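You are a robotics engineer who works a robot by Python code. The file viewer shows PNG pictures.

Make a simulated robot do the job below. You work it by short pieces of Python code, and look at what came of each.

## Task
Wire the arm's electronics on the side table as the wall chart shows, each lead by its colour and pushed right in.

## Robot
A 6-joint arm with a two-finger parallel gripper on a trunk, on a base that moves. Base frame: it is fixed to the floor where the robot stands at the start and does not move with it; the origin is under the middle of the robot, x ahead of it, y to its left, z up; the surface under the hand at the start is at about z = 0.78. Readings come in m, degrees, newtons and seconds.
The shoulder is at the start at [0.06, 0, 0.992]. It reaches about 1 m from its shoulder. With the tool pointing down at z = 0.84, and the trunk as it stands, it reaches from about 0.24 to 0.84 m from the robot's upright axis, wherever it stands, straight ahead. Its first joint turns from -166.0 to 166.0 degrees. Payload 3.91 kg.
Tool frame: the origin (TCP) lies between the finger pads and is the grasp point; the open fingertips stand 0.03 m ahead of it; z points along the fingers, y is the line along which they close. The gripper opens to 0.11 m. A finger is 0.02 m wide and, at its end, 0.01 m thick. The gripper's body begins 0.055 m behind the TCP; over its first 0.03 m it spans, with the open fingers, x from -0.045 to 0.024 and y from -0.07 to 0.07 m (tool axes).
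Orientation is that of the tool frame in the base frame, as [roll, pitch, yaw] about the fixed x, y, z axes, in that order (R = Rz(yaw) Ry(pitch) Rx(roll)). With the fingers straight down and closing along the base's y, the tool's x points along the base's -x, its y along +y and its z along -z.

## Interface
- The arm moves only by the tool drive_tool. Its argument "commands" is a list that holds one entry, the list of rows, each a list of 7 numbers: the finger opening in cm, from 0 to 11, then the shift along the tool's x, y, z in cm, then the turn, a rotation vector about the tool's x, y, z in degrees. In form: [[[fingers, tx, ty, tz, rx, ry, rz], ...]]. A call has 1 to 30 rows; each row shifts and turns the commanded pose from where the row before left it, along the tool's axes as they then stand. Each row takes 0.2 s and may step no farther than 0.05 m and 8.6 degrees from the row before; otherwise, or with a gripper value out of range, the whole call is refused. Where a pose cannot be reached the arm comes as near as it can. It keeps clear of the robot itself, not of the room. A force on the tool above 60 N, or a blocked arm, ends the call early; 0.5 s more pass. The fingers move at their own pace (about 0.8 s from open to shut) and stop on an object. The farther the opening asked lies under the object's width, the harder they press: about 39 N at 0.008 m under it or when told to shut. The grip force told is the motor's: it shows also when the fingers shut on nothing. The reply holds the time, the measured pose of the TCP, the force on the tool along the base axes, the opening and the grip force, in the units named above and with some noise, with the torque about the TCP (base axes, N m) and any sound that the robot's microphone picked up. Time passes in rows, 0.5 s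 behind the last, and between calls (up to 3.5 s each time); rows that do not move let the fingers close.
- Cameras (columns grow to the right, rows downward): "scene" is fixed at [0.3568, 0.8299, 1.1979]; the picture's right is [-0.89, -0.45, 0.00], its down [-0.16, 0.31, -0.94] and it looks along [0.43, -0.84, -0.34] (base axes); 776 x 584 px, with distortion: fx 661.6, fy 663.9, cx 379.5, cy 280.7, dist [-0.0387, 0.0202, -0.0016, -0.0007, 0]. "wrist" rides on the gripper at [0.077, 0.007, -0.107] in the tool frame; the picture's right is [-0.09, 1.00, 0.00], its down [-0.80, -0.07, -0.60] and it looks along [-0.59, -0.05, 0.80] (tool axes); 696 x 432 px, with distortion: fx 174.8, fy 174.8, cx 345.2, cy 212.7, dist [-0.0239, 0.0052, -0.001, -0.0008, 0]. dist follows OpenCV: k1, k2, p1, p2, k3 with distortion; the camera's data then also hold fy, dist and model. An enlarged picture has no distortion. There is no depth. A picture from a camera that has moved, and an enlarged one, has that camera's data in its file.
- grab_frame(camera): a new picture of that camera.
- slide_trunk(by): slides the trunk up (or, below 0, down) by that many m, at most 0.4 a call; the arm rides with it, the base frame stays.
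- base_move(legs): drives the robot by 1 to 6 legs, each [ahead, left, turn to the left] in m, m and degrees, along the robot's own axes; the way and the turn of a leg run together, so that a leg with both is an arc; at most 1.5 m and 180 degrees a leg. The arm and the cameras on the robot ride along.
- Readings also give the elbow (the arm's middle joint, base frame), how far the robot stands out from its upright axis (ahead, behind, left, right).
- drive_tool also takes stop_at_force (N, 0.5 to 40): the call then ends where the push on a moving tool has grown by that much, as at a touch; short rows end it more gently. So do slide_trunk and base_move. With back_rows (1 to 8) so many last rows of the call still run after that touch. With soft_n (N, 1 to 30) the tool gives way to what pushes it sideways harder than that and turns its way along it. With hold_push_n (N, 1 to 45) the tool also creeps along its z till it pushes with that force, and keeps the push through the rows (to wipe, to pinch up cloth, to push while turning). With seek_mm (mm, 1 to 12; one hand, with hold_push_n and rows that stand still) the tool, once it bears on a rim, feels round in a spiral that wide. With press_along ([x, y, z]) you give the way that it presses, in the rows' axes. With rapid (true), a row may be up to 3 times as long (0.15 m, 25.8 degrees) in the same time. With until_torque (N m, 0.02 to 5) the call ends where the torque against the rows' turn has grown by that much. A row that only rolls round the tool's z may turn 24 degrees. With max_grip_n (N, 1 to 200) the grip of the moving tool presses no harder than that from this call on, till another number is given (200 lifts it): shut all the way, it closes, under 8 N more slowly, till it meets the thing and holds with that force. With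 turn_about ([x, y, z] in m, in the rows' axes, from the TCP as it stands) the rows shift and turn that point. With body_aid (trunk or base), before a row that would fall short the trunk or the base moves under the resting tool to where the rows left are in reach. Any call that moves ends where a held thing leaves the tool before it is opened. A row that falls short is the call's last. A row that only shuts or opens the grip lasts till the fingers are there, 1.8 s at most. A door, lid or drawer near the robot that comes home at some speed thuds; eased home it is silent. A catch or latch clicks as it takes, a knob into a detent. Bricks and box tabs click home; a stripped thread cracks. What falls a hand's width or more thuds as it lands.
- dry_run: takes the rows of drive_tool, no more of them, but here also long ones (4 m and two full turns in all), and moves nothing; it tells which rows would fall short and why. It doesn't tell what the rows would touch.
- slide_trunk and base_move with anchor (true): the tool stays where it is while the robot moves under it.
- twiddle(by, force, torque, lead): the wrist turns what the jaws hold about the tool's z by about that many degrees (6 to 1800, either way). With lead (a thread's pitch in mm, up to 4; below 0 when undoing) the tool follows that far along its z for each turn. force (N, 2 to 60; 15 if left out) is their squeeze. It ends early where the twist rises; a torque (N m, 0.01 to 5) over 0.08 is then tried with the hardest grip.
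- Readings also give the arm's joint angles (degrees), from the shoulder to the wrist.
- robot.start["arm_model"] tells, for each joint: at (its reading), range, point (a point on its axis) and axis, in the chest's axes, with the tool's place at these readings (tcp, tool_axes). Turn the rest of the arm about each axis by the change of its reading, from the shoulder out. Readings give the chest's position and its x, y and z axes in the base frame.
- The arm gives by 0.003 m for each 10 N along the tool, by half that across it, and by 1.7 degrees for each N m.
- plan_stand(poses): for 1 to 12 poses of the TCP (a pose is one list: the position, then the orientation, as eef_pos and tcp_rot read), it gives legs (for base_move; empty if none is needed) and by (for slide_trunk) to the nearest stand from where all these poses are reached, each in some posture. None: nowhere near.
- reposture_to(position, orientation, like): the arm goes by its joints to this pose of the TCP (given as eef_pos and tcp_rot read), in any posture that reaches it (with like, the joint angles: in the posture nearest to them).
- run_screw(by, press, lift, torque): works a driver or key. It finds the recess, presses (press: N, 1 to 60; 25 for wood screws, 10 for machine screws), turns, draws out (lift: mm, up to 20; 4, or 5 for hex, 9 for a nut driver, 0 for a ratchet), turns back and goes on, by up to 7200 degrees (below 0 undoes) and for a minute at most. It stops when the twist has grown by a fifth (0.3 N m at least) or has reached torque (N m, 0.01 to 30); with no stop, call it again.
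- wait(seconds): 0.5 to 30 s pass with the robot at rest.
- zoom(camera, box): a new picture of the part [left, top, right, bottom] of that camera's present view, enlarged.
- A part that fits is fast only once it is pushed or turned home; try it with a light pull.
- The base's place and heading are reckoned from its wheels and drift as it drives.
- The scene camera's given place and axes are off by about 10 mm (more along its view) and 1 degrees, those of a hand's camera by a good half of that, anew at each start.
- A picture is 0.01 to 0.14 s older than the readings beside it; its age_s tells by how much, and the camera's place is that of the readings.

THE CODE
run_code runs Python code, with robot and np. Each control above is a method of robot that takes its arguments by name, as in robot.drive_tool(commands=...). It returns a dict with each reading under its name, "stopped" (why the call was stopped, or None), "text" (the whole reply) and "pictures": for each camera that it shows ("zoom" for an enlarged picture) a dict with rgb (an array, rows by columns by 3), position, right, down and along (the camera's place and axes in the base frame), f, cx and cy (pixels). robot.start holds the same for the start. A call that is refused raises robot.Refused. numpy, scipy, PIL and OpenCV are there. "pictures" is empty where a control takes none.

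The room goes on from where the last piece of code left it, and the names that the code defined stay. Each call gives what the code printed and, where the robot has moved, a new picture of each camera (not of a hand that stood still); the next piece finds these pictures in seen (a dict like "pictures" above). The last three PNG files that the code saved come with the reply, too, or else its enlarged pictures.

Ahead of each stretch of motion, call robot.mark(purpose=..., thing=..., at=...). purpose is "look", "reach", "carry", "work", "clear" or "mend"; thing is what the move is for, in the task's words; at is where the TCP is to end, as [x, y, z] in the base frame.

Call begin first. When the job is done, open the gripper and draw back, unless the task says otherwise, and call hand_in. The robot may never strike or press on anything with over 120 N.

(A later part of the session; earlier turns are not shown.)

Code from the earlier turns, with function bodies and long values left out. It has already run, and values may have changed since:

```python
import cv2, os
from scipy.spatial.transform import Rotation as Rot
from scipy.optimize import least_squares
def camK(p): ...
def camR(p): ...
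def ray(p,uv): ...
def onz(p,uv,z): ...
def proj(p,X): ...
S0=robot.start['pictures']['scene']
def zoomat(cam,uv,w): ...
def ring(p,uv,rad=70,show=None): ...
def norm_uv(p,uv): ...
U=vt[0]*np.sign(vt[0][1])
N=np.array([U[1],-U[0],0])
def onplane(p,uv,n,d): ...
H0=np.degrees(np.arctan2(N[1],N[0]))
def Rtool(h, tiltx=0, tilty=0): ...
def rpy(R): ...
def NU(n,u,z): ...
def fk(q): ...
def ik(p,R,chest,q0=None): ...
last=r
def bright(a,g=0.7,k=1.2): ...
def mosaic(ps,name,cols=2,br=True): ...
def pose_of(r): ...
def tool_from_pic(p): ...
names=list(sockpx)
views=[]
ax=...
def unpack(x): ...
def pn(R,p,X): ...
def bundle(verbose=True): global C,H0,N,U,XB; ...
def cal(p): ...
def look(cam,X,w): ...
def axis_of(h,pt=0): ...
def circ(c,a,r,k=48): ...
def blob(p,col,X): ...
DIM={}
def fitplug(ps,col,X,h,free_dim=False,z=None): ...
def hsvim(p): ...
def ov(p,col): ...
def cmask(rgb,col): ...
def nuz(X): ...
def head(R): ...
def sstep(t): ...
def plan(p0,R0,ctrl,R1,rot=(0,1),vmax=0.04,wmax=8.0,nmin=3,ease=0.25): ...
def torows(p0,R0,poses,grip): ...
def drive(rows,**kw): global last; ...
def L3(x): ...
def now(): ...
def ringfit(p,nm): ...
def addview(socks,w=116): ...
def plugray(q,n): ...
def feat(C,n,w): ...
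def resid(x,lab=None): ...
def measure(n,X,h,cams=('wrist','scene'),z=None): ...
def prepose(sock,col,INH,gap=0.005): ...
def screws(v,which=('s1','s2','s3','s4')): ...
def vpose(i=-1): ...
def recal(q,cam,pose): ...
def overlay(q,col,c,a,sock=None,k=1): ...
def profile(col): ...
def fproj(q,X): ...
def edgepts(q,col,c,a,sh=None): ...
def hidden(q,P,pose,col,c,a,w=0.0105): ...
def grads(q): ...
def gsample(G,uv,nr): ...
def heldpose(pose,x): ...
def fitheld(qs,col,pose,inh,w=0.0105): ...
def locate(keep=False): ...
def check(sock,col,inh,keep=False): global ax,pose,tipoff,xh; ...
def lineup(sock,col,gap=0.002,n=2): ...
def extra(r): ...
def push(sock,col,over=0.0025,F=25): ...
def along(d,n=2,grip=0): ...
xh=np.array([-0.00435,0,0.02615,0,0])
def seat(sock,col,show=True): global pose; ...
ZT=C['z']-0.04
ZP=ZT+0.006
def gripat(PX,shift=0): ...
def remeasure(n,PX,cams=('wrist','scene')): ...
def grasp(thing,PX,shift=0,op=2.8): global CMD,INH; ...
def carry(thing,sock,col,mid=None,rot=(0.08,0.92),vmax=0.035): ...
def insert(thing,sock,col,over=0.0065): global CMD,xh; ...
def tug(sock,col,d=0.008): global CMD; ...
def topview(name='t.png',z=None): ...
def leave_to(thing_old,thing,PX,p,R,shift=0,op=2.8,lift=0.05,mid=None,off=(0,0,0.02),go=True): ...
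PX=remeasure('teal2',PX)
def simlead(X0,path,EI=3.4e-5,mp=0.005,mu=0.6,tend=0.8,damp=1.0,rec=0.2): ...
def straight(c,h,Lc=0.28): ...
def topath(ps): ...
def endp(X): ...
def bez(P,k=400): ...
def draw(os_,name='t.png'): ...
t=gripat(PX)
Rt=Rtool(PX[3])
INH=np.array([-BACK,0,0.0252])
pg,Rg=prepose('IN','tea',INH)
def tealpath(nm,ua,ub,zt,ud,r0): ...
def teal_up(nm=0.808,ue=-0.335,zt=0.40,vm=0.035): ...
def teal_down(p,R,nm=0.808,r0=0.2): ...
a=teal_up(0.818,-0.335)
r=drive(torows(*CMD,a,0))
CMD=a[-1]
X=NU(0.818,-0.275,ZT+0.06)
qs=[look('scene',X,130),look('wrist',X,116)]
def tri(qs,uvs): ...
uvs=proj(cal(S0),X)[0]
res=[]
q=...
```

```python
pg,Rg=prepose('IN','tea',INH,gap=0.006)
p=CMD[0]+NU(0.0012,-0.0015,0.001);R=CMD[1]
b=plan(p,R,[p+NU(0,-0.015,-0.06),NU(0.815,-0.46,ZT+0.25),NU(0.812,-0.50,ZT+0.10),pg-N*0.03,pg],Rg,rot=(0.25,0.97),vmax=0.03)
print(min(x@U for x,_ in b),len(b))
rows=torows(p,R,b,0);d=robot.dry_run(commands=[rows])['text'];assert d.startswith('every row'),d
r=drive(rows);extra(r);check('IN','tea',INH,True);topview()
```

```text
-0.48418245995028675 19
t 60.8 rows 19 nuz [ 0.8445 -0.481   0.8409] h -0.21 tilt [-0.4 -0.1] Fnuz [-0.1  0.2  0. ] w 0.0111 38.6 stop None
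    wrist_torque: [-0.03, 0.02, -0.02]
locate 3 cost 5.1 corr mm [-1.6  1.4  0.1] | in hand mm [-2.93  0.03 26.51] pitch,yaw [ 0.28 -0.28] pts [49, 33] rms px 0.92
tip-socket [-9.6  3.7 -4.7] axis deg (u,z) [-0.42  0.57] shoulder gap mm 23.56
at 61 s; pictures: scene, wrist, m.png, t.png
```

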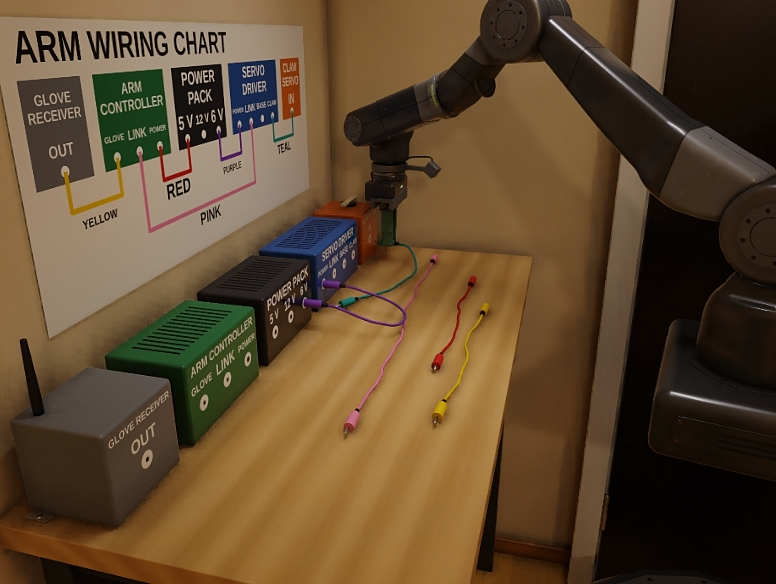

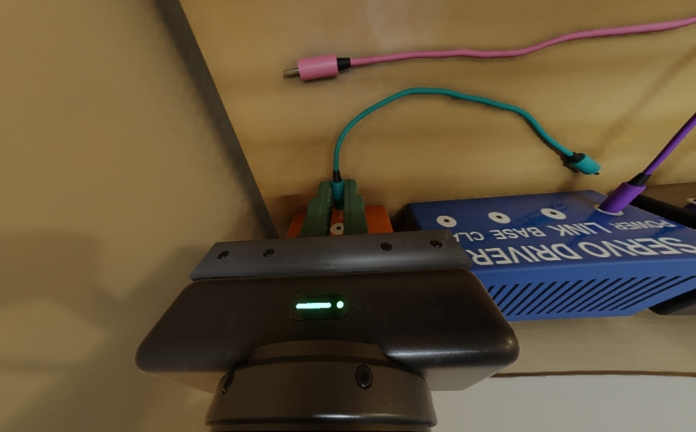

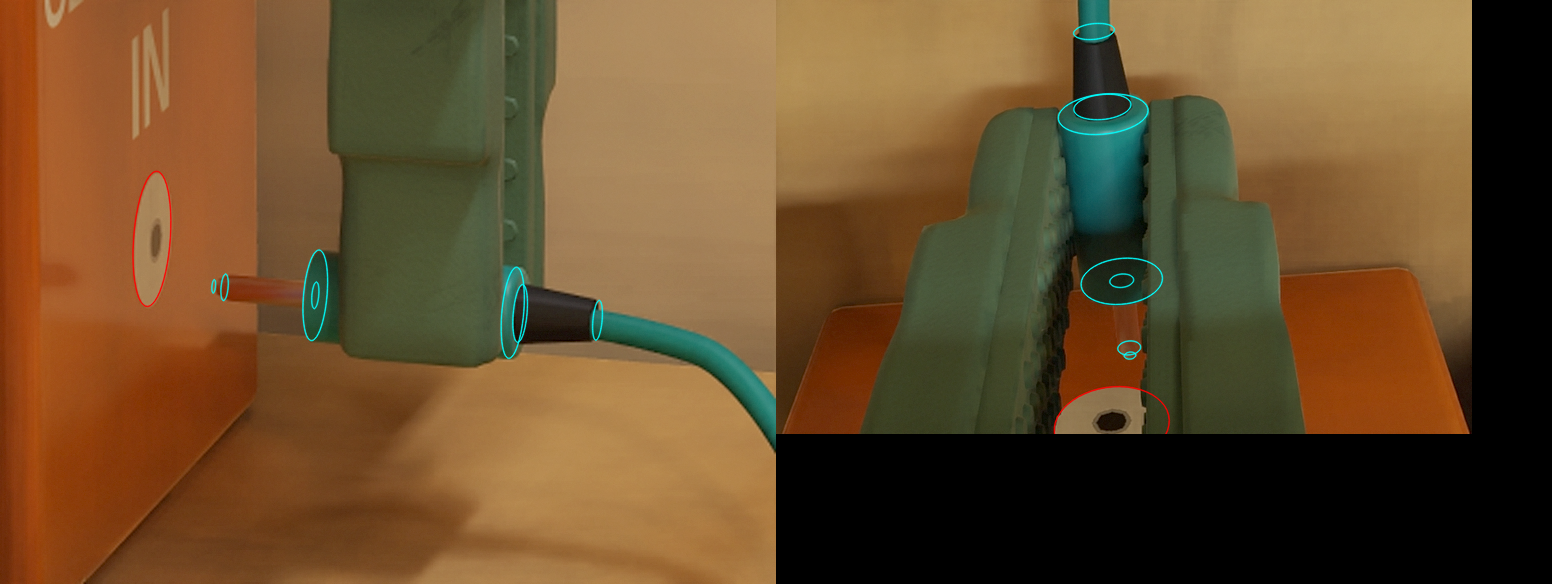

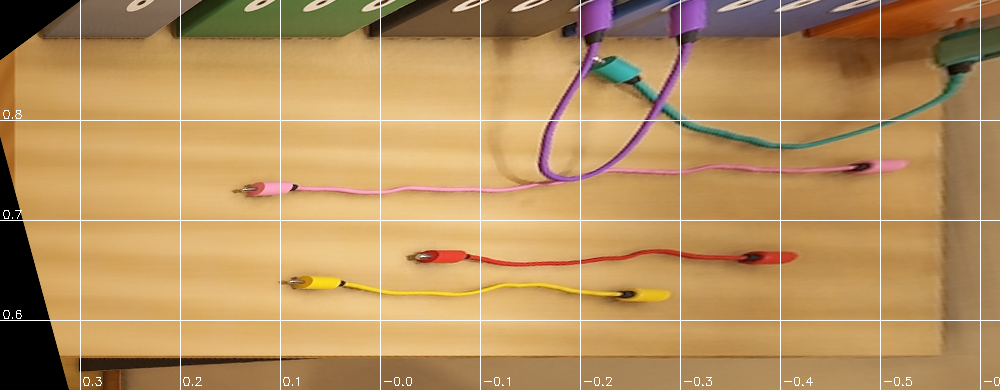

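```python
screws(views[-1]);bundle(False);pose=vpose()
PX=remeasure('teal1',np.r_[NU(0.85,-0.228,ZP),H0+55])
def boxpts(lo,hi,s=0.003):
    g=[np.linspace(a,b,max(2,int((b-a)/s)+1)) for a,b in zip(lo,hi)];P=np.stack(np.meshgrid(*g,indexing='ij'),-1).reshape(-1,3)
    return P[((np.abs(P-lo)<1e-9)|(np.abs(P-hi)<1e-9)).any(1)]
def handpts(w):
    f=np.vstack([boxpts([-.0102,w/2,.006],[.0102,w/2+.01,.03]),boxpts([-.0112,w/2,-.04],[.0112,w/2+.0145,.006]),boxpts([-.013,w/2,-.055],[.013,w/2+.016,-.04])])
    return dict(fing=np.vstack([f,f*[1,-1,1]]),body=np.vstack([boxpts([-.0235,-.055,-.072],[.0235,.055,-.054]),boxpts([-.025,-.056,-.102],[.025,.056,-.072]),boxpts([-.045,-.02,-.10],[-.023,.02,-.058]),boxpts([-.04,-.04,-.25],[.04,.04,-.10],.006)]),cam=boxpts([.068,-.012,-.148],[.112,.035,-.105],.005))
from scipy.spatial import cKDTree
def uloop(u1,u2,depth=0.106):
    t=np.linspace(0,np.pi,120);n=0.844-depth*np.sin(t)**0.75;u=(u1+u2)/2+(u1-u2)/2*np.sign(np.cos(t))*np.abs(np.cos(t))**0.6*(1+0.12*np.sin(t));z=0.04-0.034*((0.844-n)/depth)**1.4
    return np.c_[n,u,z]
def clearance(p,R,w,plugs,loops):
    out={}
    for k,P in handpts(w).items():
        X=p+R.apply(P);Y=np.c_[X@N,X@U,X[:,2]-ZT]
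        db=np.hypot(np.maximum(C['d']-Y[:,0],0),np.maximum(Y[:,2]-0.1,0)).min()
        dp=min([np.sqrt(np.maximum(0.85-Y[:,0],0)**2+(Y[:,1]-C['sock'][s]@U)**2+(Y[:,2]-0.04)**2).min()-0.006 for s in plugs])
        dl=cKDTree(np.vstack(loops)).query(Y)[0].min()-0.0022
        out[k]=np.round(np.array([Y[:,2].min(),db,dp,dl])*1e3,1).tolist()
    return out
def tiltgrip(PX,pitch,back=0.004,shift=0,clear=0.0007):
    R=Rtool(PX[3],0,-pitch);th=np.radians(pitch);d=0.006-clear
    # middle of the line along which the pad's corner meets the plug
    inh=np.array([0.01-d/np.sin(th)/2,0,0.03-d/np.cos(th)/2])
    a=axis_of(PX[3]);s=np.array([-a[1],a[0],0]);s*=-np.sign(s@N);c=np.r_[PX[:2],ZP]
    return c-a*back+s*shift-R.apply(inh),R
for pitch in (25,30,35,40,45):
    p,R=tiltgrip(PX,pitch,shift=0.002);print(pitch,nuz(R.apply([0,0,1])),clearance(p,R,0.024,['SPOW','V6'],[uloop(-0.215,-0.13)]),np.round(ik(p,R,np.array(last['chest position']),last['joint angles'])[0]))
```

```text
s1 [4.8 0.6] 0.67; s2 [4.7 1.7] 0.81; s3 [4.4 0.2] 0.83; s4 [-12.9  13.7] 0.77; 
cost 71.5 big [('wfpmp', array([-2. , -2.7])), ('7ss4', array([ 6. , -4.3]))]
scene [13.2549 -3.3697  0.6433] [ 0.1694 -0.1938 -0.415 ] sd [1.1374 1.0904 1.0697]
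wrist [ 1.767   5.3328 -7.3352] [-0.0246 -0.1474 -0.4594] sd [0.2357 0.1435 0.5578] [0.0419 0.0728 0.0599]
h,d,z 11.141146582594386 0.882944585530678 0.8192411076792263 sd 0.05827298619064711 [0.2599 0.5716] hw,tip 0.009798919620731044 0.030079708887561753
teal1 [ 0.8476 -0.2268  0.7858] h 60.7 rms 0.74
25 [ 0.2068  0.3686 -0.9063] {'fing': [0.6, 13.1, 11.1, -1.0], 'body': [71.1, 0.0, 51.0, 52.1], 'cam': [79.9, 84.4, 136.5, 122.7]} [  4.  56.   0.  69.  31.  53. -95.]
30 [ 0.2446  0.4361 -0.866 ] {'fing': [0.6, 12.8, 11.9, -0.6], 'body': [66.7, 0.0, 53.5, 53.1], 'cam': [66.6, 87.7, 139.0, 122.9]} [   7.   57.    0.   69.   37.   54. -101.]
35 [ 0.2806  0.5002 -0.8192] {'fing': [0.6, 12.7, 12.9, -0.8], 'body': [61.8, 2.2, 56.1, 53.6], 'cam': [52.8, 90.7, 141.7, 123.2]} [   9.   57.    0.   69.   43.   56. -106.]
40 [ 0.3145  0.5606 -0.766 ] {'fing': [0.6, 12.7, 14.2, 0.9], 'body': [56.4, 5.4, 58.8, 53.7], 'cam': [38.6, 93.2, 144.4, 123.6]} [  11.   58.    0.   68.   48.   58. -111.]
45 [ 0.346   0.6167 -0.7071] {'fing': [0.6, 12.9, 15.4, 2.1], 'body': [50.6, 8.5, 61.6, 53.6], 'cam': [24.0, 95.4, 147.0, 124.0]} [  13.   60.    0.   68.   53.   61. -115.]
at 61 s; pictures: m.png
```

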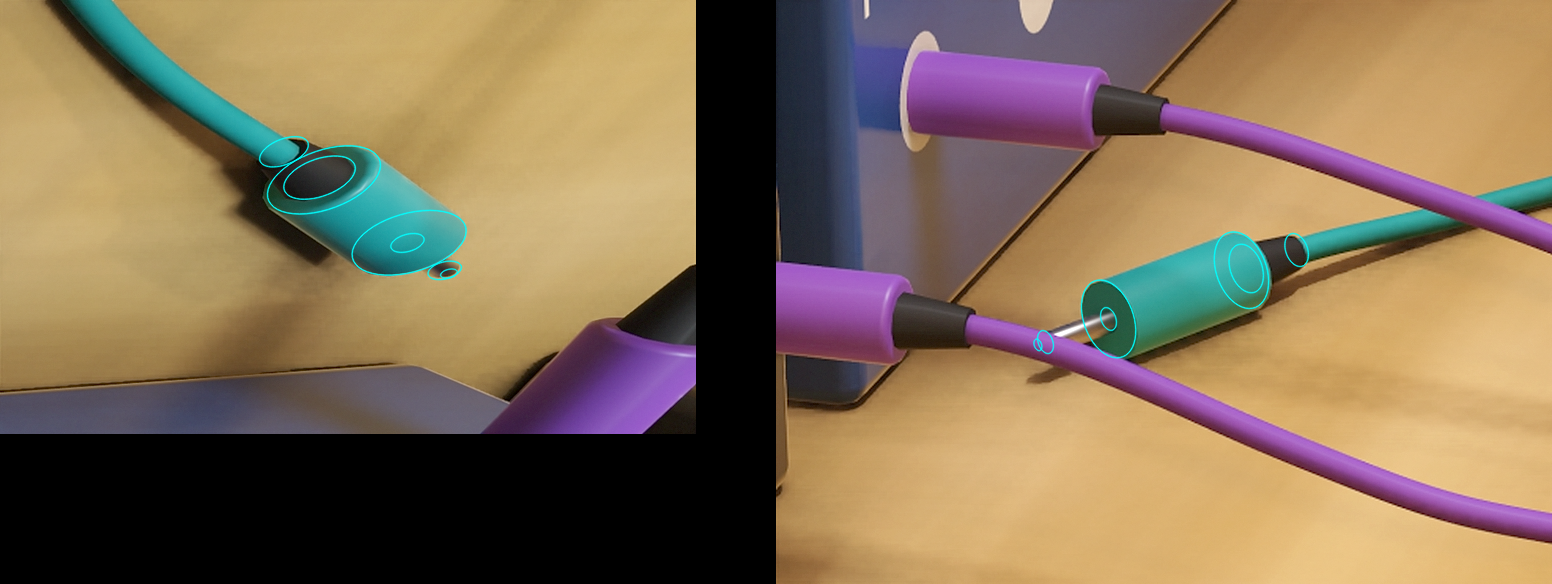

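```python
del views[-1]['sc']['s4'];bundle(False);pose=vpose()
pp=NU(0.82,-0.047,ZT+0.0312);RR=Rtool(H0+90);pgp=NU(0.849,-0.131,0.8445)
psP=[(pp,RR)]+plan(pp,RR,[pp+[0,0,0.045],pgp-N*0.05+[0,0,0.012],pgp-N*0.025,pgp],Rtool(H0),rot=(0.08,0.92))
psT=[(t,Rt)]+a+[a[-1]]*8+b
print('real purple (0.8206,-0.375) -63 apex (0.757,-0.21); teal (0.8476,-0.227) 61 apex (0.775,-0.39)')
for EI,mp,mu,Lc in [(1.3e-4,.005,.3,.275),(1.3e-4,.005,.15,.275),(0.7e-4,.005,.15,.275),(1.3e-4,.01,.3,.275),(2.5e-4,.01,.3,.275),(2.5e-4,.01,.5,.275),(2e-4,.015,.2,.275),(1.3e-4,.003,.4,.275)]:
    o=simlead(straight(*topath(psP)[0],Lc),topath(psP),EI,mp,mu);X1=o[-1]
    o=simlead(straight(*topath(psT)[0],Lc),topath(psT),EI,mp,mu,damp=2);X2=o[-1]
    print(EI,mp,mu,'|',endp(X1),np.round(X1[X1[:,0].argmin()][:2],3),'|',endp(X2),np.round(X2[X2[:,0].argmin()][:2],3),'hang',np.round(o[26:31,-2].mean(0),3))
```

```text
cost 37.1 big [('wfpmp', array([-2. , -2.6]))]
scene [12.6731 -4.4677  0.8393] [ 0.1901 -0.1708 -0.3408] sd [1.1405 1.0969 1.0701]
wrist [ 1.7257  5.2525 -7.2754] [-0.0305 -0.1408 -0.51  ] sd [0.2357 0.1437 0.5577] [0.0419 0.0728 0.0603]
h,d,z 11.216286388137723 0.8828097730217943 0.8191992005812406 sd 0.05909786658275776 [0.2611 0.5716] hw,tip 0.009810030339836701 0.030077594079810754
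real purple (0.8206,-0.375) -63 apex (0.757,-0.21); teal (0.8476,-0.227) 61 apex (0.775,-0.39)
0.00013 0.005 0.3 | (array([ 0.822, -0.38 ,  0.006]), -60) [ 0.763 -0.216] | (array([ 0.803, -0.293,  0.006]), 35) [ 0.719 -0.405] hang [ 0.817 -0.267  0.072]
0.00013 0.005 0.15 | (array([ 0.817, -0.375,  0.006]), -60) [ 0.758 -0.225] | (array([ 0.83 , -0.251,  0.006]), 51) [ 0.753 -0.405] hang [ 0.817 -0.267  0.072]
7e-05 0.005 0.15 | (array([ 0.821, -0.38 ,  0.006]), -62) [ 0.765 -0.215] | (array([ 0.825, -0.271,  0.006]), 41) [ 0.739 -0.402] hang [ 0.817 -0.281  0.066]
0.00013 0.01 0.3 | (array([ 0.821, -0.377,  0.006]), -60) [ 0.761 -0.214] | (array([ 0.805, -0.308,  0.006]), 25) [ 0.714 -0.411] hang [ 0.817 -0.276  0.063]
0.00025 0.01 0.3 | (array([ 0.821, -0.373,  0.006]), -58) [ 0.757 -0.212] | (array([ 0.795, -0.286,  0.006]), 39) [ 0.719 -0.405] hang [ 0.817 -0.259  0.07 ]
0.00025 0.01 0.5 | (array([ 0.821, -0.373,  0.006]), -57) [ 0.757 -0.212] | (array([ 0.795, -0.286,  0.006]), 38) [ 0.719 -0.391] hang [ 0.817 -0.259  0.07 ]
0.0002 0.015 0.2 | (array([ 0.82 , -0.373,  0.006]), -59) [ 0.757 -0.211] | (array([ 0.803, -0.293,  0.006]), 35) [ 0.719 -0.406] hang [ 0.817 -0.272  0.06 ]
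0.00013 0.003 0.4 | (array([ 0.825, -0.382,  0.006]), -63) [ 0.766 -0.217] | (array([ 0.801, -0.287,  0.006]), 40) [ 0.721 -0.405] hang [ 0.817 -0.261  0.076]
at 61 s; pictures: none, as the robot has not moved
```

```python
Xs={mu:simlead(straight(*topath(psT)[0],.275),topath(psT),1.3e-4,.005,mu,damp=2)[-1] for mu in (0.08,0.1,0.12)}
for mu,X in Xs.items(): print(mu,endp(X),np.round(X[X[:,0].argmin()][:2],3))
X0=Xs[0.1];p,R=pose;INH=xh[:3].copy();pg,Rg=prepose('IN','tea',INH,gap=0.005)
def dragpath(n,u,z,h):
    o=NU(n,u,ZT+z);Ro=Rtool(H0+h)
    a=plan(p,R,[p+NU(-0.03,0,0.04),o],Ro,vmax=0.035)
    b=plan(o,Ro,[NU((n+0.82)/2,-0.495,ZT+z*0.8),pg-N*0.04,pg],Rg,vmax=0.03)
    return a+b
os_=[]
for prm in [(0.70,-0.50,0.14,-45),(0.66,-0.49,0.14,-45),(0.66,-0.49,0.14,0),(0.62,-0.47,0.14,-45),(0.62,-0.47,0.14,0),(0.68,-0.49,0.2,-45),(0.68,-0.49,0.2,0),(0.60,-0.45,0.14,-60),(0.64,-0.49,0.18,-45),(0.60,-0.49,0.16,-30)]:
    ps=[(p,R)]+dragpath(*prm);s=''
    for mu in (0.07,0.2,0.1):
        o=simlead(X0,topath(ps),1.3e-4,.005,mu);s+=f' | {endp(o[-1])} min n {o[:,-2,0].min():.3f}'
    print(prm,len(ps),s);os_.append(o)
draw([os_[i] for i in (1,3,8,9)])
```

```text
0.08 (array([ 0.769, -0.242,  0.006]), 70) [ 0.736 -0.372]
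0.1 (array([ 0.803, -0.248,  0.006]), 58) [ 0.744 -0.396]
0.12 (array([ 0.817, -0.249,  0.006]), 54) [ 0.749 -0.394]
(0.7, -0.5, 0.14, -45) 21  | (array([ 0.675, -0.262,  0.006]), 100) min n 0.675 | (array([ 0.775, -0.262,  0.006]), 57) min n 0.775 | (array([ 0.732, -0.244,  0.006]), 83) min n 0.732
(0.66, -0.49, 0.14, -45) 22  | (array([ 0.656, -0.272,  0.006]), 107) min n 0.656 | (array([ 0.755, -0.267,  0.006]), 62) min n 0.755 | (array([ 0.707, -0.248,  0.006]), 92) min n 0.707
(0.66, -0.49, 0.14, 0) 20  | (array([ 0.589, -0.327,  0.006]), 133) min n 0.586 | (array([ 0.681, -0.274,  0.006]), 89) min n 0.681 | (array([ 0.626, -0.289,  0.006]), 118) min n 0.626
(0.62, -0.47, 0.14, -45) 24  | (array([ 0.635, -0.285,  0.006]), 114) min n 0.635 | (array([ 0.73 , -0.264,  0.006]), 72) min n 0.730 | (array([ 0.683, -0.257,  0.006]), 99) min n 0.683
(0.62, -0.47, 0.14, 0) 23  | (array([ 0.577, -0.342,  0.006]), 138) min n 0.570 | (array([ 0.665, -0.276,  0.006]), 97) min n 0.665 | (array([ 0.612, -0.301,  0.006]), 124) min n 0.610
(0.68, -0.49, 0.2, -45) 23  | (array([ 0.662, -0.268,  0.006]), 105) min n 0.662 | (array([ 0.725, -0.269,  0.006]), 71) min n 0.725 | (array([ 0.703, -0.25 ,  0.006]), 92) min n 0.703
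(0.68, -0.49, 0.2, 0) 22  | (array([ 0.6  , -0.315,  0.006]), 128) min n 0.599 | (array([ 0.658, -0.278,  0.006]), 100) min n 0.658 | (array([ 0.63 , -0.286,  0.006]), 117) min n 0.630
(0.6, -0.45, 0.14, -60) 27  | (array([ 0.638, -0.283,  0.006]), 113) min n 0.638 | (array([ 0.74 , -0.254,  0.006]), 73) min n 0.740 | (array([ 0.699, -0.251,  0.006]), 94) min n 0.699
(0.64, -0.49, 0.18, -45) 24  | (array([ 0.645, -0.278,  0.006]), 111) min n 0.645 | (array([ 0.711, -0.266,  0.006]), 78) min n 0.711 | (array([ 0.685, -0.255,  0.006]), 99) min n 0.685
(0.6, -0.49, 0.16, -30) 24  | (array([ 0.597, -0.317,  0.006]), 129) min n 0.597 | (array([ 0.668, -0.266,  0.006]), 101) min n 0.668 | (array([ 0.633, -0.284,  0.006]), 116) min n 0.633
at 61 s; pictures: t.png
```

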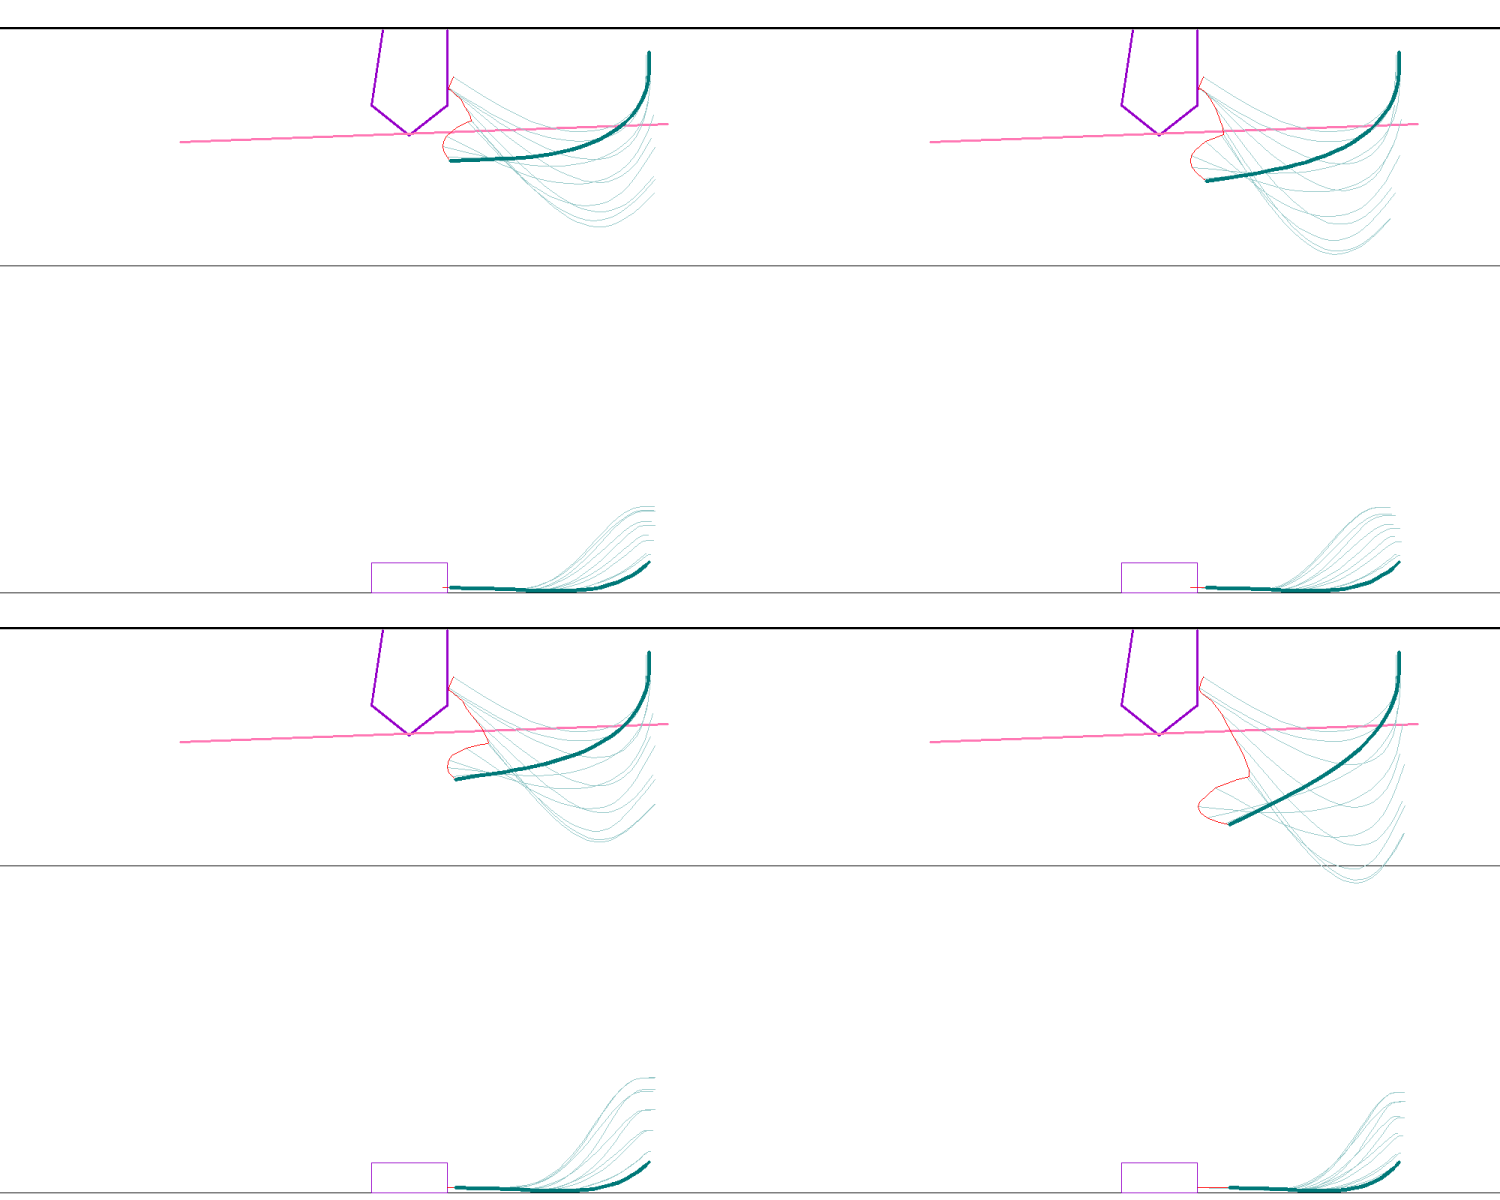

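```python
from scipy.interpolate import splprep,splev
def fromshape(c0,pts,c1,h1,Lc=0.278):
    tck,_=splprep(np.array(pts).T,s=0);P=np.array(splev(np.linspace(0,1,300),tck)).T;s=np.r_[0,np.cumsum(np.linalg.norm(np.diff(P,axis=0),axis=1))];print('len',s[-1])
    P=np.array([np.interp(np.linspace(0,s[-1],21),s,P[:,j]) for j in range(3)]).T
    return np.vstack([c0,P,c1,np.array(c1)+0.028*axis_of(h1)])
c0=topath([(p,R)])[0][0];c1=np.array([0.8476,-0.2268,0.006])
X0=fromshape(c0,[c0-[0.0245,0,0],[0.795,-0.472,0.028],[0.777,-0.43,0.012],[0.775,-0.39,0.004],[0.785,-0.33,.003],[0.80,-0.295,.003],c1-0.0245*axis_of(60.7)],c1,60.7)
os_=[]
for prm in [(0.72,-0.49,0.12,0),(0.70,-0.49,0.14,0),(0.68,-0.49,0.14,0),(0.70,-0.495,0.18,0),(0.70,-0.50,0.18,-30),(0.68,-0.50,0.18,-30),(0.66,-0.49,0.14,-30),(0.70,-0.50,0.22,-45),(0.66,-0.50,0.18,-45)]:
    ps=[(p,R)]+dragpath(*prm);s=''
    for mu in (0.2,0.7,0.35):
        o=simlead(X0,topath(ps),1.3e-4,.005,mu);s+=f' | {endp(o[-1])}'
    print(prm,len(ps),s,'out',endp(o[len(ps)//2]));os_.append(o)
draw([os_[i] for i in (1,3,5,8)])
```

```text
len 0.27856956513723224
(0.72, -0.49, 0.12, 0) 16  | (array([ 0.766, -0.276,  0.006]), 53) | (array([ 0.806, -0.281,  0.006]), 37) | (array([ 0.792, -0.291,  0.006]), 35) out (array([ 0.792, -0.291,  0.006]), 42)
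(0.7, -0.49, 0.14, 0) 18  | (array([ 0.725, -0.27 ,  0.006]), 70) | (array([ 0.792, -0.295,  0.006]), 34) | (array([ 0.773, -0.306,  0.006]), 35) out (array([ 0.774, -0.308,  0.006]), 40)
(0.68, -0.49, 0.14, 0) 20  | (array([ 0.705, -0.27 ,  0.006]), 78) | (array([ 0.779, -0.304,  0.006]), 31) | (array([ 0.762, -0.31 ,  0.006]), 38) out (array([ 0.765, -0.313,  0.006]), 38)
(0.7, -0.495, 0.18, 0) 20  | (array([ 0.689, -0.271,  0.006]), 84) | (array([ 0.774, -0.317,  0.006]), 33) | (array([ 0.757, -0.324,  0.006]), 35) out (array([ 0.759, -0.328,  0.006]), 43)
(0.7, -0.5, 0.18, -30) 20  | (array([ 0.74 , -0.27 ,  0.006]), 64) | (array([ 0.789, -0.295,  0.006]), 34) | (array([ 0.777, -0.3  ,  0.006]), 36) out (array([ 0.778, -0.302,  0.006]), 42)
(0.68, -0.5, 0.18, -30) 22  | (array([ 0.723, -0.268,  0.006]), 71) | (array([ 0.777, -0.302,  0.006]), 31) | (array([ 0.763, -0.306,  0.006]), 39) out (array([ 0.765, -0.31 ,  0.006]), 38)
(0.66, -0.49, 0.14, -30) 21  | (array([ 0.741, -0.268,  0.006]), 64) | (array([ 0.788, -0.286,  0.006]), 35) | (array([ 0.771, -0.29 ,  0.006]), 42) out (array([ 0.775, -0.294,  0.006]), 33)
(0.7, -0.5, 0.22, -45) 23  | (array([ 0.73 , -0.268,  0.006]), 68) | (array([ 0.781, -0.303,  0.006]), 34) | (array([ 0.764, -0.312,  0.006]), 36) out (array([ 0.765, -0.315,  0.007]), 43)
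(0.66, -0.5, 0.18, -45) 24  | (array([ 0.734, -0.266,  0.006]), 67) | (array([ 0.777, -0.298,  0.006]), 33) | (array([ 0.762, -0.3  ,  0.006]), 41) out (array([ 0.765, -0.304,  0.006]), 36)
at 61 s; pictures: t.png
```

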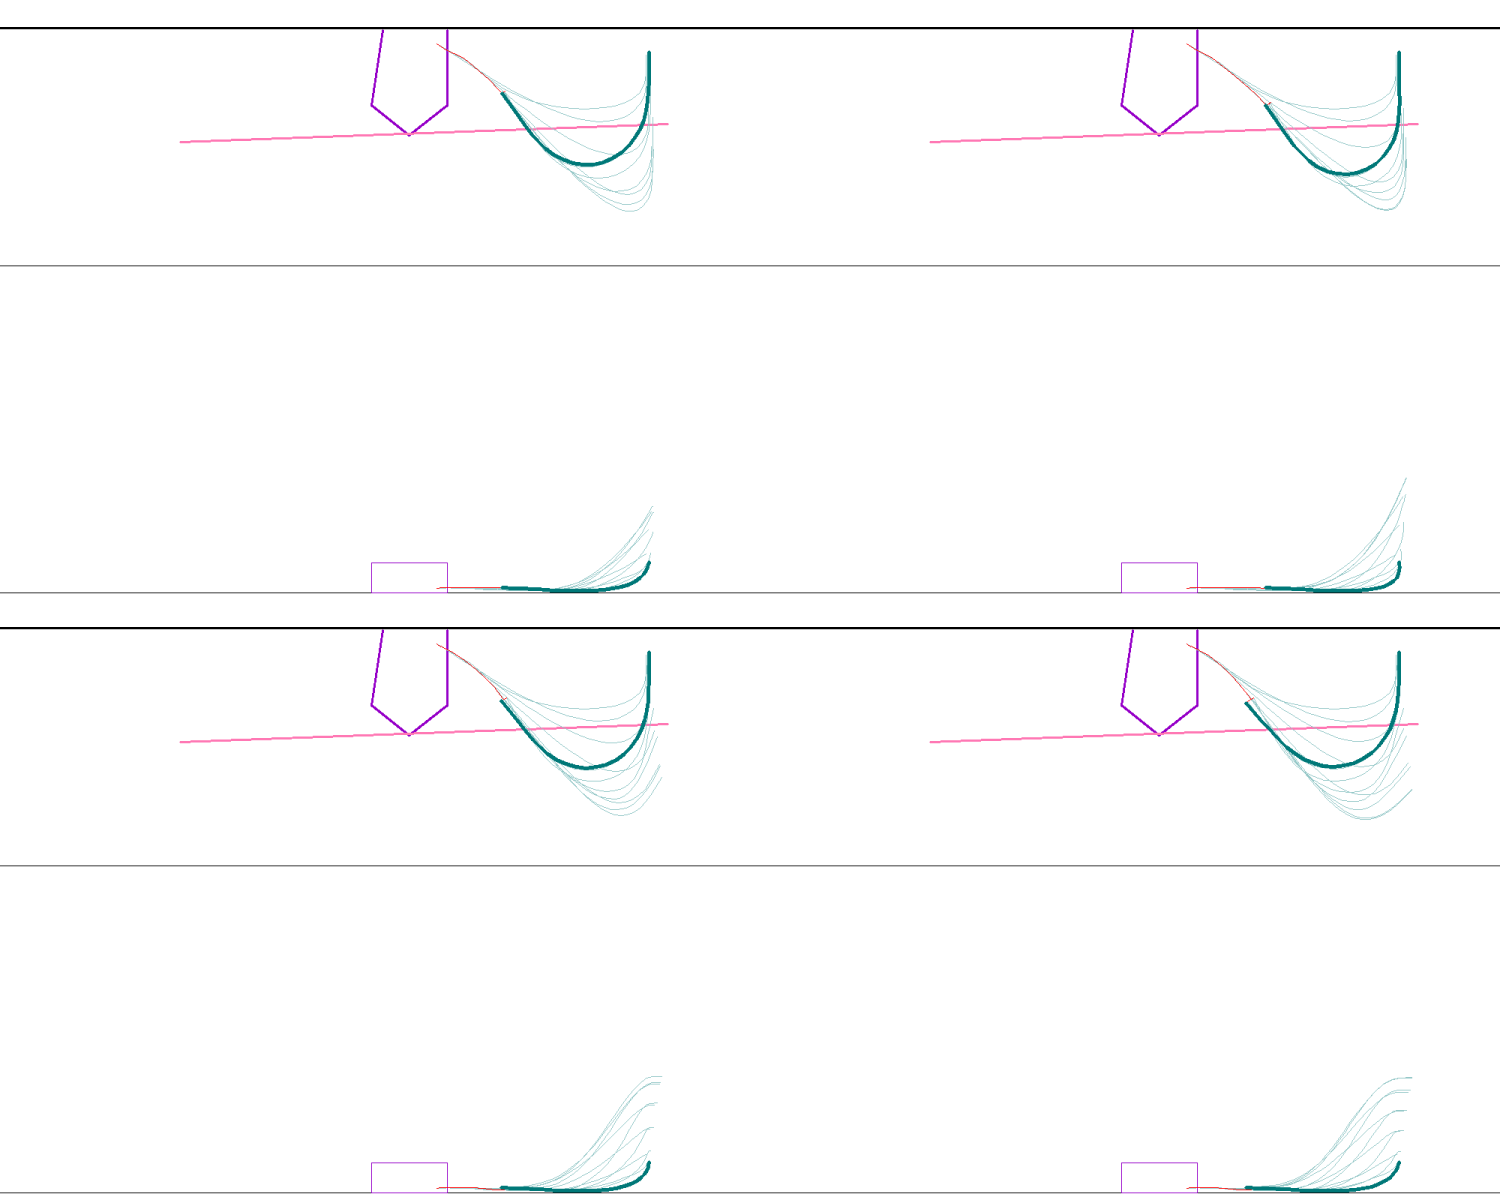

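```python
o_=NU(0.73,-0.49,ZT+0.15);a2=plan(p,R,[p+NU(-0.02,0,0.06),o_],Rg,vmax=0.035)
robot.mark(purpose='mend',thing='teal lead',at=L3(o_))
r=drive(torows(p,R,a2,0));extra(r);CMD=a2[-1];topview()
```

```text
t 62.7 rows 8 nuz [ 0.73   -0.4905  0.9307] h 0.28 tilt [-0.2  0.2] Fnuz [-0.2  0.1 -0.9] w 0.0111 39.3 stop None
    wrist_torque: [-0.01, -0.03, 0.0]
at 63 s; pictures: scene, wrist, t.png
```

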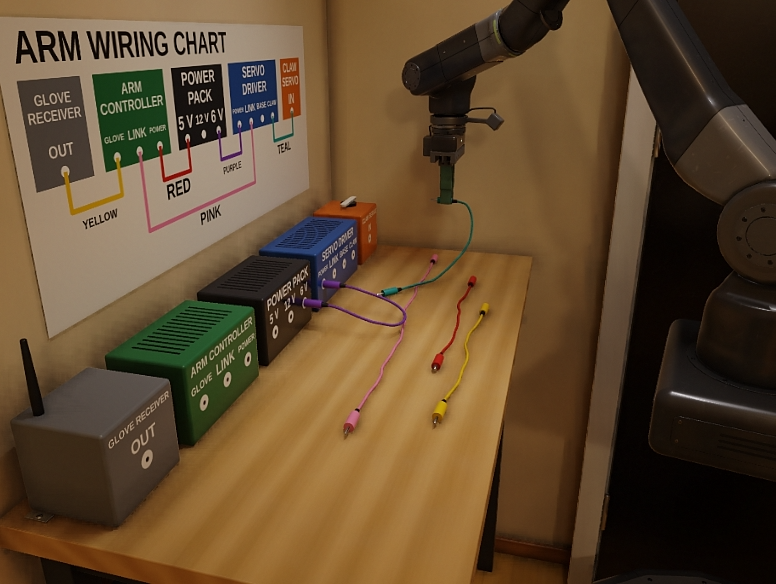

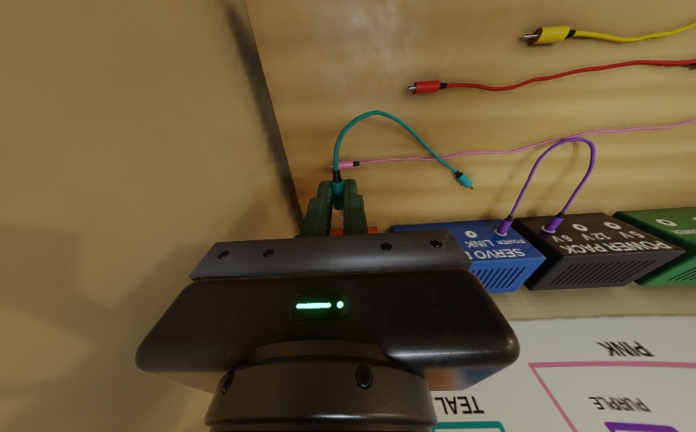

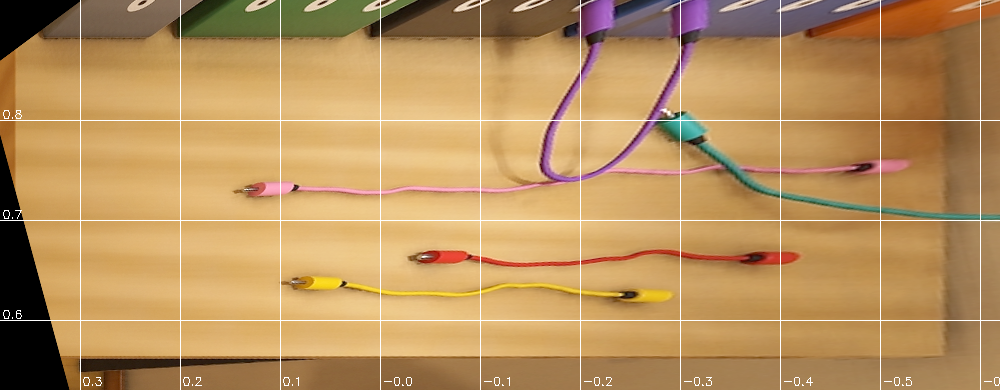

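```python
p=(now()[0]+pose_of(last)[0]+CMD[0])/3;R=CMD[1]
b2=plan(p,R,[NU(0.775,-0.492,ZT+0.115),pg-N*0.04,pg],Rg,vmax=0.03)
robot.mark(purpose='carry',thing='teal lead',at=L3(pg))
r=drive(torows(p,R,b2,0));extra(r);check('IN','tea',INH,True);topview()
```

```text
t 64.7 rows 8 nuz [ 0.8478 -0.4866  0.8465] h 0.28 tilt [0.1 0.2] Fnuz [ 0.6 -0.6 -0.7] w 0.0111 38.8 stop None
    wrist_torque: [-0.01, 0.02, 0.01]
locate 3 cost 1.4 corr mm [ 0.5  0.7 -0.5] | in hand mm [-3.71 -0.02 27.35] pitch,yaw [ 0.33 -0.1 ] pts [44, 32] rms px 0.75
tip-socket [-4.6 -0.5 -0. ] axis deg (u,z) [0.08 0.32] shoulder gap mm 18.6
at 65 s; pictures: scene, wrist, m.png, t.png
```

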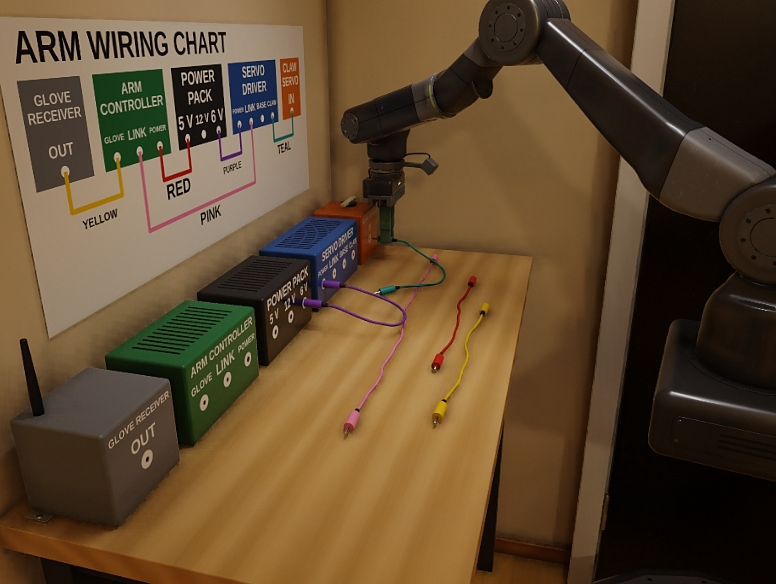

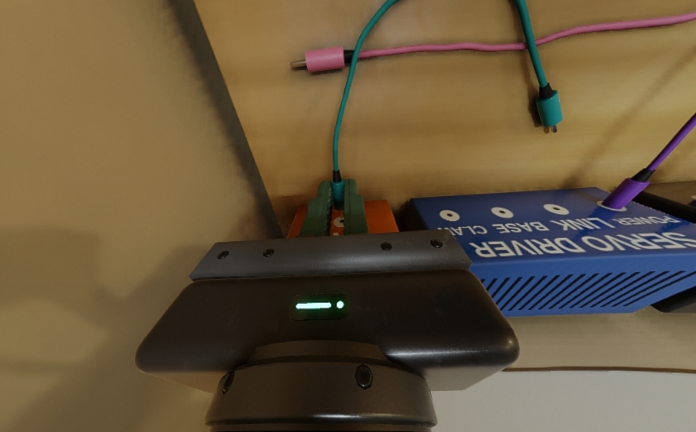

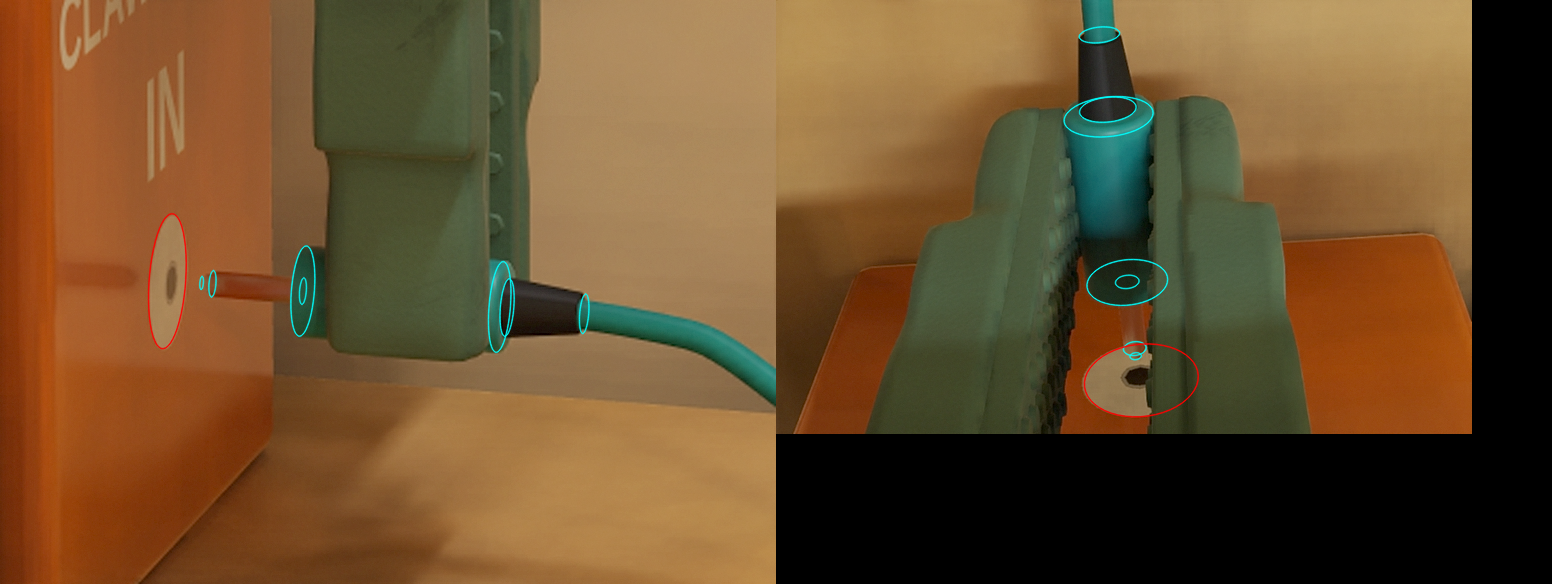

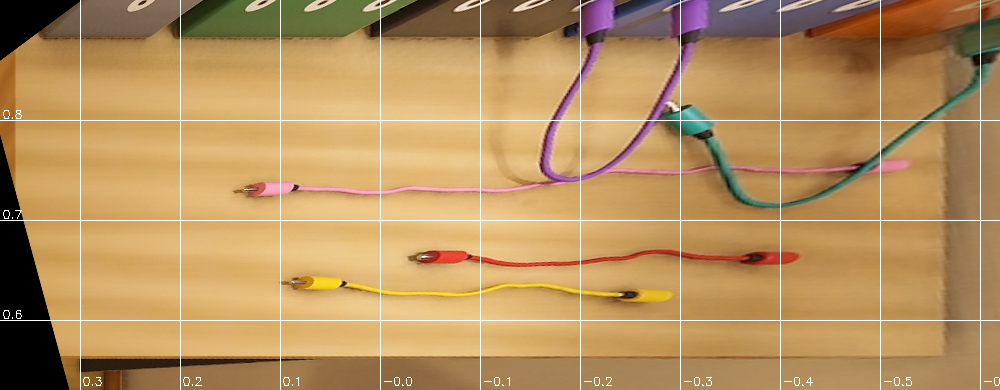

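```python
def halfring(q,nm,pose):
    X=C['sock'][nm];th=np.linspace(0,2*np.pi,120,endpoint=False);D=np.outer(np.cos(th),U)+np.outer(np.sin(th),[0,0,1])
    o=pose[1].inv().apply(q['position']-pose[0]);w=last['width']
    def vis(P):
        Y=pose[1].inv().apply(P-pose[0]);d=o-Y;hid=np.zeros(len(P),bool)
        for lo,hi in [([-0.011,w/2-0.0009,-0.06],[0.011,w/2+0.015,0.0305]),([-0.011,-w/2-0.015,-0.06],[0.011,-w/2+0.0009,0.0305])]:
            t1=(np.array(lo)-Y)/d;t2=(np.array(hi)-Y)/d;hid|=np.maximum(np.minimum(t1,t2).max(1),0)<np.maximum(t1,t2).min(1)
        return ~hid
    ok=vis(X+D*0.0105)&vis(X+D*0.0075);D=D[ok];th=th[ok];rr=np.arange(0.0075,0.0105,0.00004)
    if ok.sum()<25: return None
    g=cv2.GaussianBlur(q['rgb'].astype(np.float32).min(2),(0,0),0.8)
    uv=fproj(q,(X+D[:,None]*rr[None,:,None]).reshape(-1,3)).reshape(len(D),-1,2).astype(np.float32)
    pr=cv2.GaussianBlur(cv2.remap(g,uv[...,0],uv[...,1],cv2.INTER_CUBIC),(0,0),sigmaX=3,sigmaY=0.1);j=(-np.gradient(pr,axis=1)).argmax(1)
    E=np.c_[np.cos(th),np.sin(th)]*rr[j][:,None]*1e3;f=lambda x:np.linalg.norm(E-x,axis=1)-9.0
    x=least_squares(f,[0,0],loss='cauchy',f_scale=0.15).x;inl=np.mean(np.abs(f(x))<0.25)
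    if inl<0.6: return None
    return norm_uv(q,fproj(q,(X+U*x[0]/1e3+[0,0,x[1]/1e3])[None])[0])
def locate(keep=False,target=None):
    base=robot.grab_frame(camera='wrist')['pictures']['wrist'];p,R=tool_from_pic(base);b=cal(base);obs={}
    for nm in names:
        X=C['sock'][nm]
        if (X-b['position'])@b['along']<0.03: continue
        uv=proj(b,X)[0]
        if not(15<uv[0]<681 and 20<uv[1]<420): continue
        q=cal(zoomat('wrist',uv,116))
        if nm==target: qt=q;continue
        o=ringfit(q,nm)
        if o['inl']>0.85 and o['sc']>0.7 and abs(o['r']-9)<0.25: obs[nm]=o['n']
    def f(e):
        pp=p+e[:3];RR=Rot.from_rotvec(e[3:])*R
        return np.concatenate([e[:3]/0.0007,e[3:]/0.0012]+[(pn(RR*C['cR'],pp+RR.apply(C['ct']),C['sock'][n])-o)/0.0006 for n,o in obs.items()])
    s=least_squares(f,np.zeros(6),x_scale=1e-3);e=s.x
    if target:
        for it in range(2):
            ps_=(p+e[:3],Rot.from_rotvec(e[3:])*R);o=halfring(recal(qt,'wrist',ps_),target,ps_)
            if o is not None: obs[target]=o;s=least_squares(f,e,x_scale=1e-3);e=s.x
    print('locate',len(obs),target in obs,'cost',round(s.cost,1),'corr mm',nuz(e[:3])*1e3,end=' | ')
    if keep: views.append(dict(p=p,R=R,wr=obs,sc={},w=last['width']))
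    return p+e[:3],Rot.from_rotvec(e[3:])*R
def check(sock,col,inh,keep=False):
    global pose,xh,tipoff,ax
    pose=locate(keep,sock);c=pose[0]+pose[1].apply(inh[:3])
    ws=50*0.98/((c-C['sp'])@C['sR'].as_matrix()[:,2])
    QS=recal(look('scene',c+N*0.005,ws),'scene',pose);QW=recal(look('wrist',c+N*0.006,112),'wrist',pose)
    xh=fitheld([QS,QW],col,pose,inh,last['width']);c,ax=heldpose(pose,xh)
    tipoff=c+ax*(0.014+DIM[col][2])-C['sock'][sock];print('tip-socket',nuz(tipoff)*1e3,'axis deg (u,z)',np.round(np.degrees([ax@U,ax[2]]),2),'shoulder gap mm',round((DIM[col][2]-tipoff@N)*1e3,2))
    mosaic([overlay(QS,col,c,ax,sock),overlay(QW,col,c,ax,sock)],'m.png',br=False)
def push(sock,col,over=0.0065,F=25):
    global CMD
    p,R=pose;d=DIM[col][2]-tipoff@N+over;lat=-(tipoff-N*(tipoff@N));d0=max(0.001,-tipoff@N-0.002)
    n=int(np.ceil((d-d0)/0.003));steps=[lat+N*d0]+[N*(d-d0)/n]*n;CMD=(p+lat+N*d,R)
    r=drive([[0]+[float(x) for x in R.inv().apply(s)*100]+[0,0,0] for s in steps],stop_at_force=F);extra(r);return r
def insert(thing,sock,col,over=0.0065):
    rows,p1=lineup(sock,col)
    robot.mark(purpose='work',thing=thing,at=L3(p1+N*(0.002+DIM[col][2])))
    latn=lambda:np.linalg.norm(tipoff-N*(tipoff@N))
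    if latn()>0.001 or np.degrees(np.arccos(ax@N))>1.2:
        r=drive(rows);check(sock,col,xh)
        if latn()>0.0012: print('NOT ALIGNED');return
    r=push(sock,col,over);return seat(sock,col)
check('IN','tea',xh);g=insert('teal lead','IN','tea')
```

```text
locate 4 True cost 1.9 corr mm [ 0.7  0.8 -0.6] | in hand mm [-3.48  0.01 27.12] pitch,yaw [ 0.28 -0.06] pts [45, 32] rms px 0.83
tip-socket [-4.6 -0.3  0. ] axis deg (u,z) [0.15 0.28] shoulder gap mm 18.61
t 67.0 rows 9 nuz [ 0.8676 -0.4858  0.8468] h 0.08 tilt [-0.   1.1] Fnuz [-18.7   0.    2.3] w 0.0111 38.9 stop None
    wrist_torque: [-0.04, 0.34, -0.04] ; heard: snap
locate 3 False cost 3.6 corr mm [-1.1  0.3 -1.2] | shoulder-socket mm [ 0.2  0.  -0.3]
at 67 s; pictures: scene, wrist, m.png
```

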